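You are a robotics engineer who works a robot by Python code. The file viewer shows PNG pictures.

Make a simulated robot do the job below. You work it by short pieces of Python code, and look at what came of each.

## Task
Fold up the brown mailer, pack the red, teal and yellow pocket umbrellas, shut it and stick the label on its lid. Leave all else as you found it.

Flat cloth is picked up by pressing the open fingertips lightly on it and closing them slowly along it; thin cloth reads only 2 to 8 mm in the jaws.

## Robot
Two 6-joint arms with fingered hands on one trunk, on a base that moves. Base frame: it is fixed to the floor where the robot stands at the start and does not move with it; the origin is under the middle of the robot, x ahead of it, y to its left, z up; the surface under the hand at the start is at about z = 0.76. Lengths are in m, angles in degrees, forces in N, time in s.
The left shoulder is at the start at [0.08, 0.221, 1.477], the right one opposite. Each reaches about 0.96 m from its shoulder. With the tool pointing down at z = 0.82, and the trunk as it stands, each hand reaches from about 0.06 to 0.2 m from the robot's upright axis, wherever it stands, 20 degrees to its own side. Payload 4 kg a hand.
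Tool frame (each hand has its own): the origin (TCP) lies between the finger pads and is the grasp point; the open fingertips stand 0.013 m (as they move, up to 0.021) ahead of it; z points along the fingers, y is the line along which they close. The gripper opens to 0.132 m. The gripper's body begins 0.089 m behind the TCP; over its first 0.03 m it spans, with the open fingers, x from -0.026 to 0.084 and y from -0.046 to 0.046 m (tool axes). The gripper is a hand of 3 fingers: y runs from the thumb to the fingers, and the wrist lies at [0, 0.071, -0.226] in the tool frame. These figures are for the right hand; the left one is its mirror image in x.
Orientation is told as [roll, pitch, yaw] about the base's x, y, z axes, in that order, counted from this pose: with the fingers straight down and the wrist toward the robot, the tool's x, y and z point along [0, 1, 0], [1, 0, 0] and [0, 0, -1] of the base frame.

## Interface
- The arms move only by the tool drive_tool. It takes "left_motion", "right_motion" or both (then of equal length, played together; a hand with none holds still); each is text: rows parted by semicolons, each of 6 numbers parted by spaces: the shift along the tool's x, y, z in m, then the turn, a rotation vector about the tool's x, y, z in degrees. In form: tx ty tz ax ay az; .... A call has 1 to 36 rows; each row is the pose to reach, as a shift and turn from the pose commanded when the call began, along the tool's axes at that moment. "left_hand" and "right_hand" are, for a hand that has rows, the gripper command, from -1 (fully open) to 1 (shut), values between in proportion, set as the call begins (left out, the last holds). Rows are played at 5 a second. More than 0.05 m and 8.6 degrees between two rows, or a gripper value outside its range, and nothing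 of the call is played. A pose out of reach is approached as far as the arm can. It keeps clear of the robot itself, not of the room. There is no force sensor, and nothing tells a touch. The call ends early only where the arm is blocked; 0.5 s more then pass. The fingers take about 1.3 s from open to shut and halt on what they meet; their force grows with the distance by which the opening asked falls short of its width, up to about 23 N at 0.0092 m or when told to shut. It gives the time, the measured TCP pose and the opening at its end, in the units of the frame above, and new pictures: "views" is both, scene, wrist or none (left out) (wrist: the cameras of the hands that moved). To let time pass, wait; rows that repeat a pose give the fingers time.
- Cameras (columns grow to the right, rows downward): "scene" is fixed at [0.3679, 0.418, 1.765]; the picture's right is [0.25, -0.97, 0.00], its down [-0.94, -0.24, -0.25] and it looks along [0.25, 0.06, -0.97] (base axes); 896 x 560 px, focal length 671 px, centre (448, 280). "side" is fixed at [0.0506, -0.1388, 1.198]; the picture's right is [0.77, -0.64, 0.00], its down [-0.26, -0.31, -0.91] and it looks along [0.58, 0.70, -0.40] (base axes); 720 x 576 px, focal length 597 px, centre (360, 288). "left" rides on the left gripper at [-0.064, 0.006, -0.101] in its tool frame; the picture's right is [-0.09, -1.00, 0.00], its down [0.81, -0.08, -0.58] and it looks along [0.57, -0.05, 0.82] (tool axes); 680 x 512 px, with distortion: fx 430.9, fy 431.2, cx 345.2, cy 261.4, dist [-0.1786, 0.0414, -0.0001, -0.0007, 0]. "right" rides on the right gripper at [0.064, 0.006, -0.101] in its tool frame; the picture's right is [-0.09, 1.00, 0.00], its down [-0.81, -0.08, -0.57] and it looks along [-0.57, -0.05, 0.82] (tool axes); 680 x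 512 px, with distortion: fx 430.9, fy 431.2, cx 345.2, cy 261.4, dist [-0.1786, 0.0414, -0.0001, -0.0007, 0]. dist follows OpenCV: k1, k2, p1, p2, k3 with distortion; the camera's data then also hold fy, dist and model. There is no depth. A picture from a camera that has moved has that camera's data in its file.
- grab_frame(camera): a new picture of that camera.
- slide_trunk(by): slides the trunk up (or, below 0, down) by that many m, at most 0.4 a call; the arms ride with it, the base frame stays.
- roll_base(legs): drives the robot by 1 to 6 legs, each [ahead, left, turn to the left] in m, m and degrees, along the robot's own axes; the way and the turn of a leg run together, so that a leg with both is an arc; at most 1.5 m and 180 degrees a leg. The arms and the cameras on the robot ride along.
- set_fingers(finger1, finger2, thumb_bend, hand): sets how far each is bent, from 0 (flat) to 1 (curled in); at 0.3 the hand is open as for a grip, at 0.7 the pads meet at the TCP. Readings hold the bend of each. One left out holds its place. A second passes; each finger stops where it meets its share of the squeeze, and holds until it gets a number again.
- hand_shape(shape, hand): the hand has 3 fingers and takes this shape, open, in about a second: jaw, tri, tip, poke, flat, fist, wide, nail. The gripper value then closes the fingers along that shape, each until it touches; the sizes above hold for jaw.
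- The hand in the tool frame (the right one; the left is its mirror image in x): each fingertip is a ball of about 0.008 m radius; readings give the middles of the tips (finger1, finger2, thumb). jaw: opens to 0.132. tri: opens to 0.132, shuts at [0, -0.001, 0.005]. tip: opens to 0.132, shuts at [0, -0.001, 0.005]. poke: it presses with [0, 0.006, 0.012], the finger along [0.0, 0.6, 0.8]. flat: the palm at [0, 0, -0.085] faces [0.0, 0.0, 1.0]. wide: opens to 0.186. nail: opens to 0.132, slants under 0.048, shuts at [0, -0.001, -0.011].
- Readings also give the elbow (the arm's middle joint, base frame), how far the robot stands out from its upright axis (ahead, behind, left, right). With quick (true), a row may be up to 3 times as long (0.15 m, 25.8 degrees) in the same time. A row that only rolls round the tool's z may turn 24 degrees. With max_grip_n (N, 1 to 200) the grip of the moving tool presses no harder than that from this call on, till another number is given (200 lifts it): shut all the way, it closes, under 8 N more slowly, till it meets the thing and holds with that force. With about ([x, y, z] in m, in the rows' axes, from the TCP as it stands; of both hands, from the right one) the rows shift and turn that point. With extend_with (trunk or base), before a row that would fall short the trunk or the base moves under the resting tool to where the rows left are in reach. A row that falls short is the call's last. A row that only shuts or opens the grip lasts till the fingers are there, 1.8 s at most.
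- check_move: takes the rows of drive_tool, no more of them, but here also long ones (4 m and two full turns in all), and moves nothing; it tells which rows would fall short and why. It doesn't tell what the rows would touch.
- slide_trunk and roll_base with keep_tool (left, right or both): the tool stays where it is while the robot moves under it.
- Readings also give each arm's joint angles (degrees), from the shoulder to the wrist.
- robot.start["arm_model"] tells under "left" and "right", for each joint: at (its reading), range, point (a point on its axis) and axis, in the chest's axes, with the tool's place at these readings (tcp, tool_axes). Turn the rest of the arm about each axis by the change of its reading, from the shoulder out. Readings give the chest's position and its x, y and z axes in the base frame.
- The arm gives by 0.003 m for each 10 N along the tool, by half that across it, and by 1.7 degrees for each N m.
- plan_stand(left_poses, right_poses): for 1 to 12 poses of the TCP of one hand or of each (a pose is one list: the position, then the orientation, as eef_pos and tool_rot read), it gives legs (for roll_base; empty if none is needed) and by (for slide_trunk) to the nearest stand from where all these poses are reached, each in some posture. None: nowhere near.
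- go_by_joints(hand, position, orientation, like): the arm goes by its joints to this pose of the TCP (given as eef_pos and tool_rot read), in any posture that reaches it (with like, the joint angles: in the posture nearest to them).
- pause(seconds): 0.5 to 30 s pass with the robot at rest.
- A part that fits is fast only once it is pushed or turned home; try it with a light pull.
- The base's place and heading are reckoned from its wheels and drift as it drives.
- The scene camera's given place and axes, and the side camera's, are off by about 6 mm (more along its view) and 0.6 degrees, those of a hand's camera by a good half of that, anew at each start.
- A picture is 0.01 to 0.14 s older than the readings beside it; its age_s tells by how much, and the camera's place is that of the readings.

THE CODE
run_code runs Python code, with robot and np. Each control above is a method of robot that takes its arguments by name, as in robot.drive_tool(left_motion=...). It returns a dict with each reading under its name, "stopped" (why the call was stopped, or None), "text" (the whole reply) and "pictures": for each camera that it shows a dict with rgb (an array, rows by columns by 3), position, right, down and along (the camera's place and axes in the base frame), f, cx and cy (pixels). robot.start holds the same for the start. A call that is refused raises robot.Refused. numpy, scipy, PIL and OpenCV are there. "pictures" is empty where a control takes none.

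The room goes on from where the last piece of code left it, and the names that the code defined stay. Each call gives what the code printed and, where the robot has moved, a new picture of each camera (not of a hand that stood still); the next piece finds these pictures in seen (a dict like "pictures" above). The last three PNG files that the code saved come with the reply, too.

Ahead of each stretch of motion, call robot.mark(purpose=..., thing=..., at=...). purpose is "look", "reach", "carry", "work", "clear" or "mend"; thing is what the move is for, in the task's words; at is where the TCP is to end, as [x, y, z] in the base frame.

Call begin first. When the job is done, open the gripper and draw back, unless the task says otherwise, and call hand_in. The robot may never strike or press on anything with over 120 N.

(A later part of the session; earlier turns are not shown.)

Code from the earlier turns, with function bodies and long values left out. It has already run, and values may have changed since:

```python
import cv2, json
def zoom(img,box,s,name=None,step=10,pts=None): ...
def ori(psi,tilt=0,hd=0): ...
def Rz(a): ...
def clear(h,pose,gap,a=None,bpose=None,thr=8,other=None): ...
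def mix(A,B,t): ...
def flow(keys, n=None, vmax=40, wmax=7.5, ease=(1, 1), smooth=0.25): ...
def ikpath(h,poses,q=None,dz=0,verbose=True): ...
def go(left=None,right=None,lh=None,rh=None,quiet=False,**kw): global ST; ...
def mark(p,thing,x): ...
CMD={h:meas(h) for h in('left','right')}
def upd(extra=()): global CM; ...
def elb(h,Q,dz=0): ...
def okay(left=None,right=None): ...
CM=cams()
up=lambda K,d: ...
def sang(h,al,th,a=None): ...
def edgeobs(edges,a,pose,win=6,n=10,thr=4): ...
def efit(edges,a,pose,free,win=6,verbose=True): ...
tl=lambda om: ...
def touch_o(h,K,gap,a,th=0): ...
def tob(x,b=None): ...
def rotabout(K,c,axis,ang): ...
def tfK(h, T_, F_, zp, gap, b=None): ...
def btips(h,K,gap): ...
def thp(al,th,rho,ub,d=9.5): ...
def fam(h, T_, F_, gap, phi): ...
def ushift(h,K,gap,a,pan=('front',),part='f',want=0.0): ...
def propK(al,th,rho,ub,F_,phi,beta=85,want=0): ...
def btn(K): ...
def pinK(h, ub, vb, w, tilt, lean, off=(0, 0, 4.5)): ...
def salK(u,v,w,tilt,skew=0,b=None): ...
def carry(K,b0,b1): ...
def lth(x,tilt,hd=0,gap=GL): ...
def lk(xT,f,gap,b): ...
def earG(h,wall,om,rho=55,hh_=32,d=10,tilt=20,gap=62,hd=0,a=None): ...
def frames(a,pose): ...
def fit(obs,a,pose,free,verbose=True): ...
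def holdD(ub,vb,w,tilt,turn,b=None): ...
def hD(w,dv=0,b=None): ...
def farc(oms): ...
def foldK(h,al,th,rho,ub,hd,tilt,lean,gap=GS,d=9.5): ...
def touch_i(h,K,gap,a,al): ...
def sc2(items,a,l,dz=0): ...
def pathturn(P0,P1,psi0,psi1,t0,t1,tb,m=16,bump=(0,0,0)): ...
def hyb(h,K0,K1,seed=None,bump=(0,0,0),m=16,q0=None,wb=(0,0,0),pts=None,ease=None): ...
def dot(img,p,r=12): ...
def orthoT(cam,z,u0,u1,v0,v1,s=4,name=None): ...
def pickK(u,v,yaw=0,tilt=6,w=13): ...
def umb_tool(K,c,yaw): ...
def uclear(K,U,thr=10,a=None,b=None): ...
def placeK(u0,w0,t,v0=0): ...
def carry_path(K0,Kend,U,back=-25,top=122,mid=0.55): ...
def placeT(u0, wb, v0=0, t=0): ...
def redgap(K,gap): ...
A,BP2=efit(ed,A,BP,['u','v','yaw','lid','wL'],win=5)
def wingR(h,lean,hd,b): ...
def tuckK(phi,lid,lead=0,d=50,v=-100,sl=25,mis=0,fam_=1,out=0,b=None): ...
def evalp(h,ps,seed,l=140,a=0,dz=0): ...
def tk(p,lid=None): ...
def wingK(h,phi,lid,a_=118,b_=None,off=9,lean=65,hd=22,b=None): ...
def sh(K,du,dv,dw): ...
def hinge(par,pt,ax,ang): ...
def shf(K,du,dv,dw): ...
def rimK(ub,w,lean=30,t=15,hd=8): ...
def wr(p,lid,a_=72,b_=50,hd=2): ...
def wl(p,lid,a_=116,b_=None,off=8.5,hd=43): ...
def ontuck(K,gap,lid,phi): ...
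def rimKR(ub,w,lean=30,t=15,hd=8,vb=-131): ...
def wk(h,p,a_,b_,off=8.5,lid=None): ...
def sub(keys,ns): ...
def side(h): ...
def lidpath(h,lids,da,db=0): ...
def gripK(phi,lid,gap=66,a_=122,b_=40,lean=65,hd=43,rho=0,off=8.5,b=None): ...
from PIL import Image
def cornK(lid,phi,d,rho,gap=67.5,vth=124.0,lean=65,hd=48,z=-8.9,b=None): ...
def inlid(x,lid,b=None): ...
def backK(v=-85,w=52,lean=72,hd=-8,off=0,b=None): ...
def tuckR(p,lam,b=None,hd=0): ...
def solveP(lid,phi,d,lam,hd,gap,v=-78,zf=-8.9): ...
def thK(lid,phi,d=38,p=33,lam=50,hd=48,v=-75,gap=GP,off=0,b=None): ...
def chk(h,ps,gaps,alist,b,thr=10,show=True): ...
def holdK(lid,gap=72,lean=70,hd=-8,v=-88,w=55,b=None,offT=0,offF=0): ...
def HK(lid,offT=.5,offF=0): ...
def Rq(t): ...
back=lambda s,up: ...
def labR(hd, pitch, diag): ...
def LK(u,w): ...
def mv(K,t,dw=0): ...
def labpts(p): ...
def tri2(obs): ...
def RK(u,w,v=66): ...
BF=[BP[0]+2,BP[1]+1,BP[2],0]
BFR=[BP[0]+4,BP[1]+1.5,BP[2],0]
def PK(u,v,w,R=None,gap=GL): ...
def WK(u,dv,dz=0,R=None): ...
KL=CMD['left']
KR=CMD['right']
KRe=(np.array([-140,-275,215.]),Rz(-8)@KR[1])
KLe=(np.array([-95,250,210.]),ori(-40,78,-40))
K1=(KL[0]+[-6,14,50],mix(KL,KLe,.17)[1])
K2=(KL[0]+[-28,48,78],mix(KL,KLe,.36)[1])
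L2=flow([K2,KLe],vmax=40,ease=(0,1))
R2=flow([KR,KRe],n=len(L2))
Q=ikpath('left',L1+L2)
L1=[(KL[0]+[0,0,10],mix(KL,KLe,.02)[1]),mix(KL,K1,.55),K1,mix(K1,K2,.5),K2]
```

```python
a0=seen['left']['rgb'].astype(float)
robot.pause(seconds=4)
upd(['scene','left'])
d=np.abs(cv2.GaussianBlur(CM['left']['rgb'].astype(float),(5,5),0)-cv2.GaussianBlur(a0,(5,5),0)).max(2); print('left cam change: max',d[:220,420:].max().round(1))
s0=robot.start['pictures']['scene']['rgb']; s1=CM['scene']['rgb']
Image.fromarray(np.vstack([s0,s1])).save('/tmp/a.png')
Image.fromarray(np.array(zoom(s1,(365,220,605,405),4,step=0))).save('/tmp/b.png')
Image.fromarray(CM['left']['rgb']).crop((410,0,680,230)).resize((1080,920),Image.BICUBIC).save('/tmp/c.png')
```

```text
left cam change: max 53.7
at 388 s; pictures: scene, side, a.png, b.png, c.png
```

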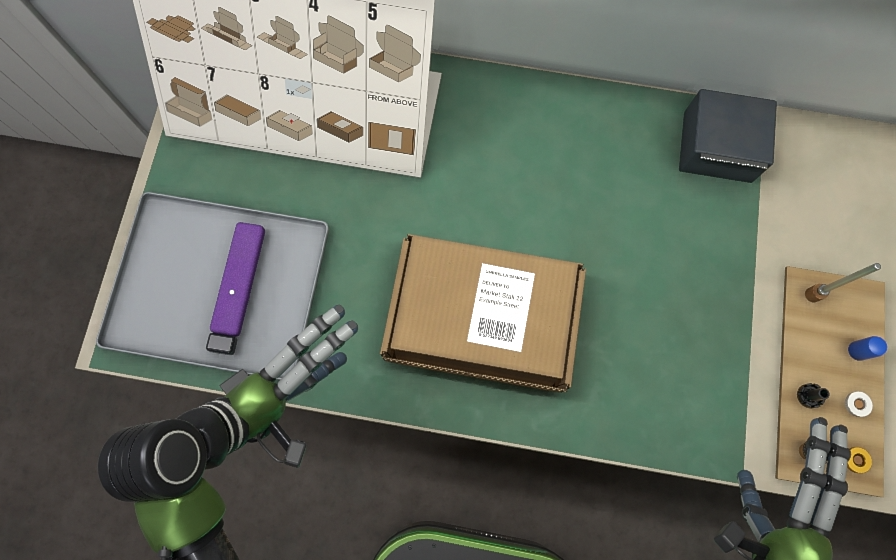

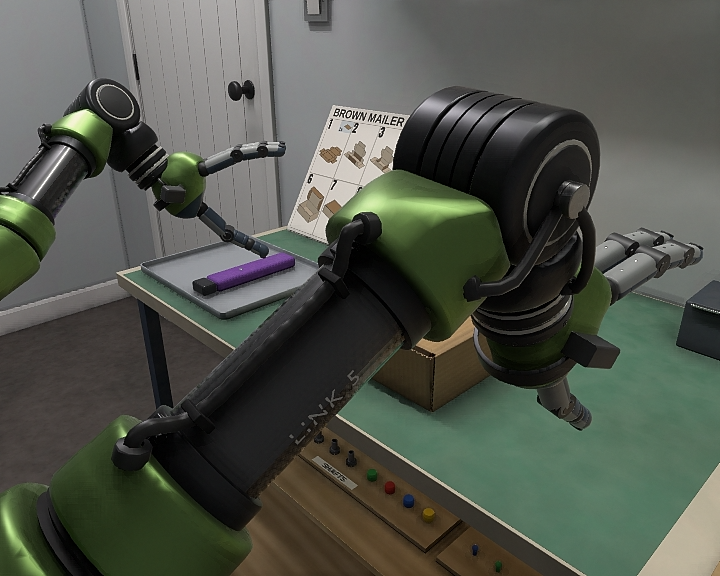

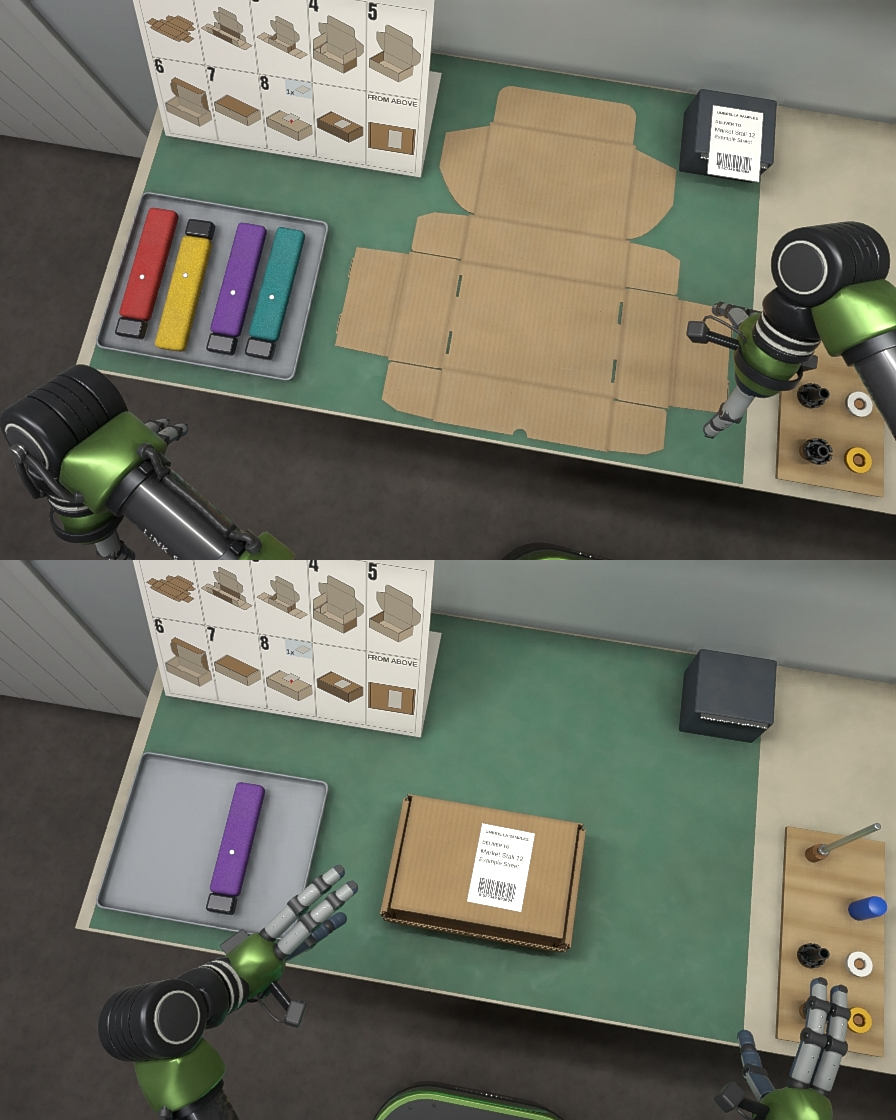

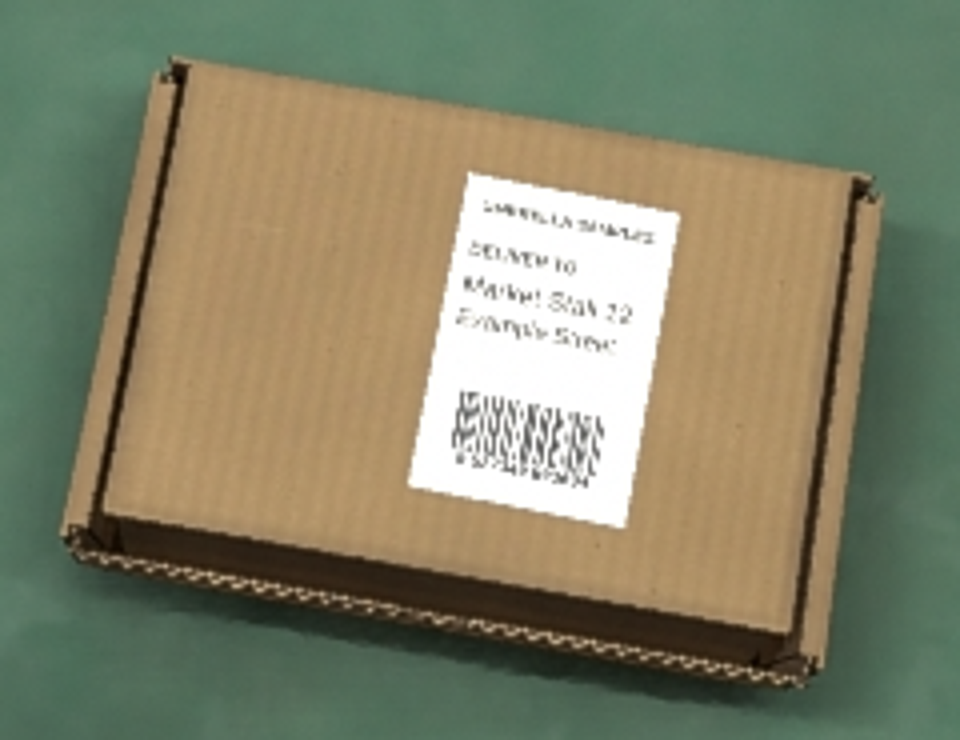

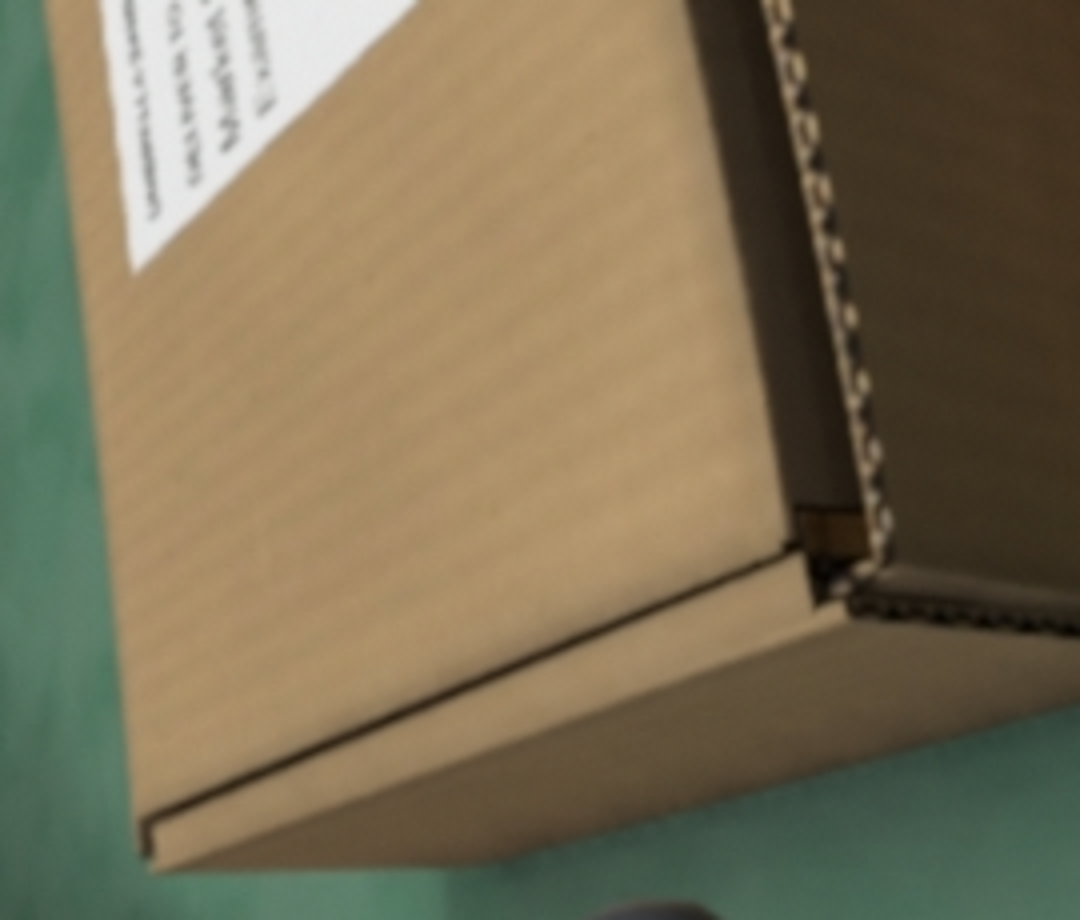

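Request:
hand_in()

```text
Handed in.
```

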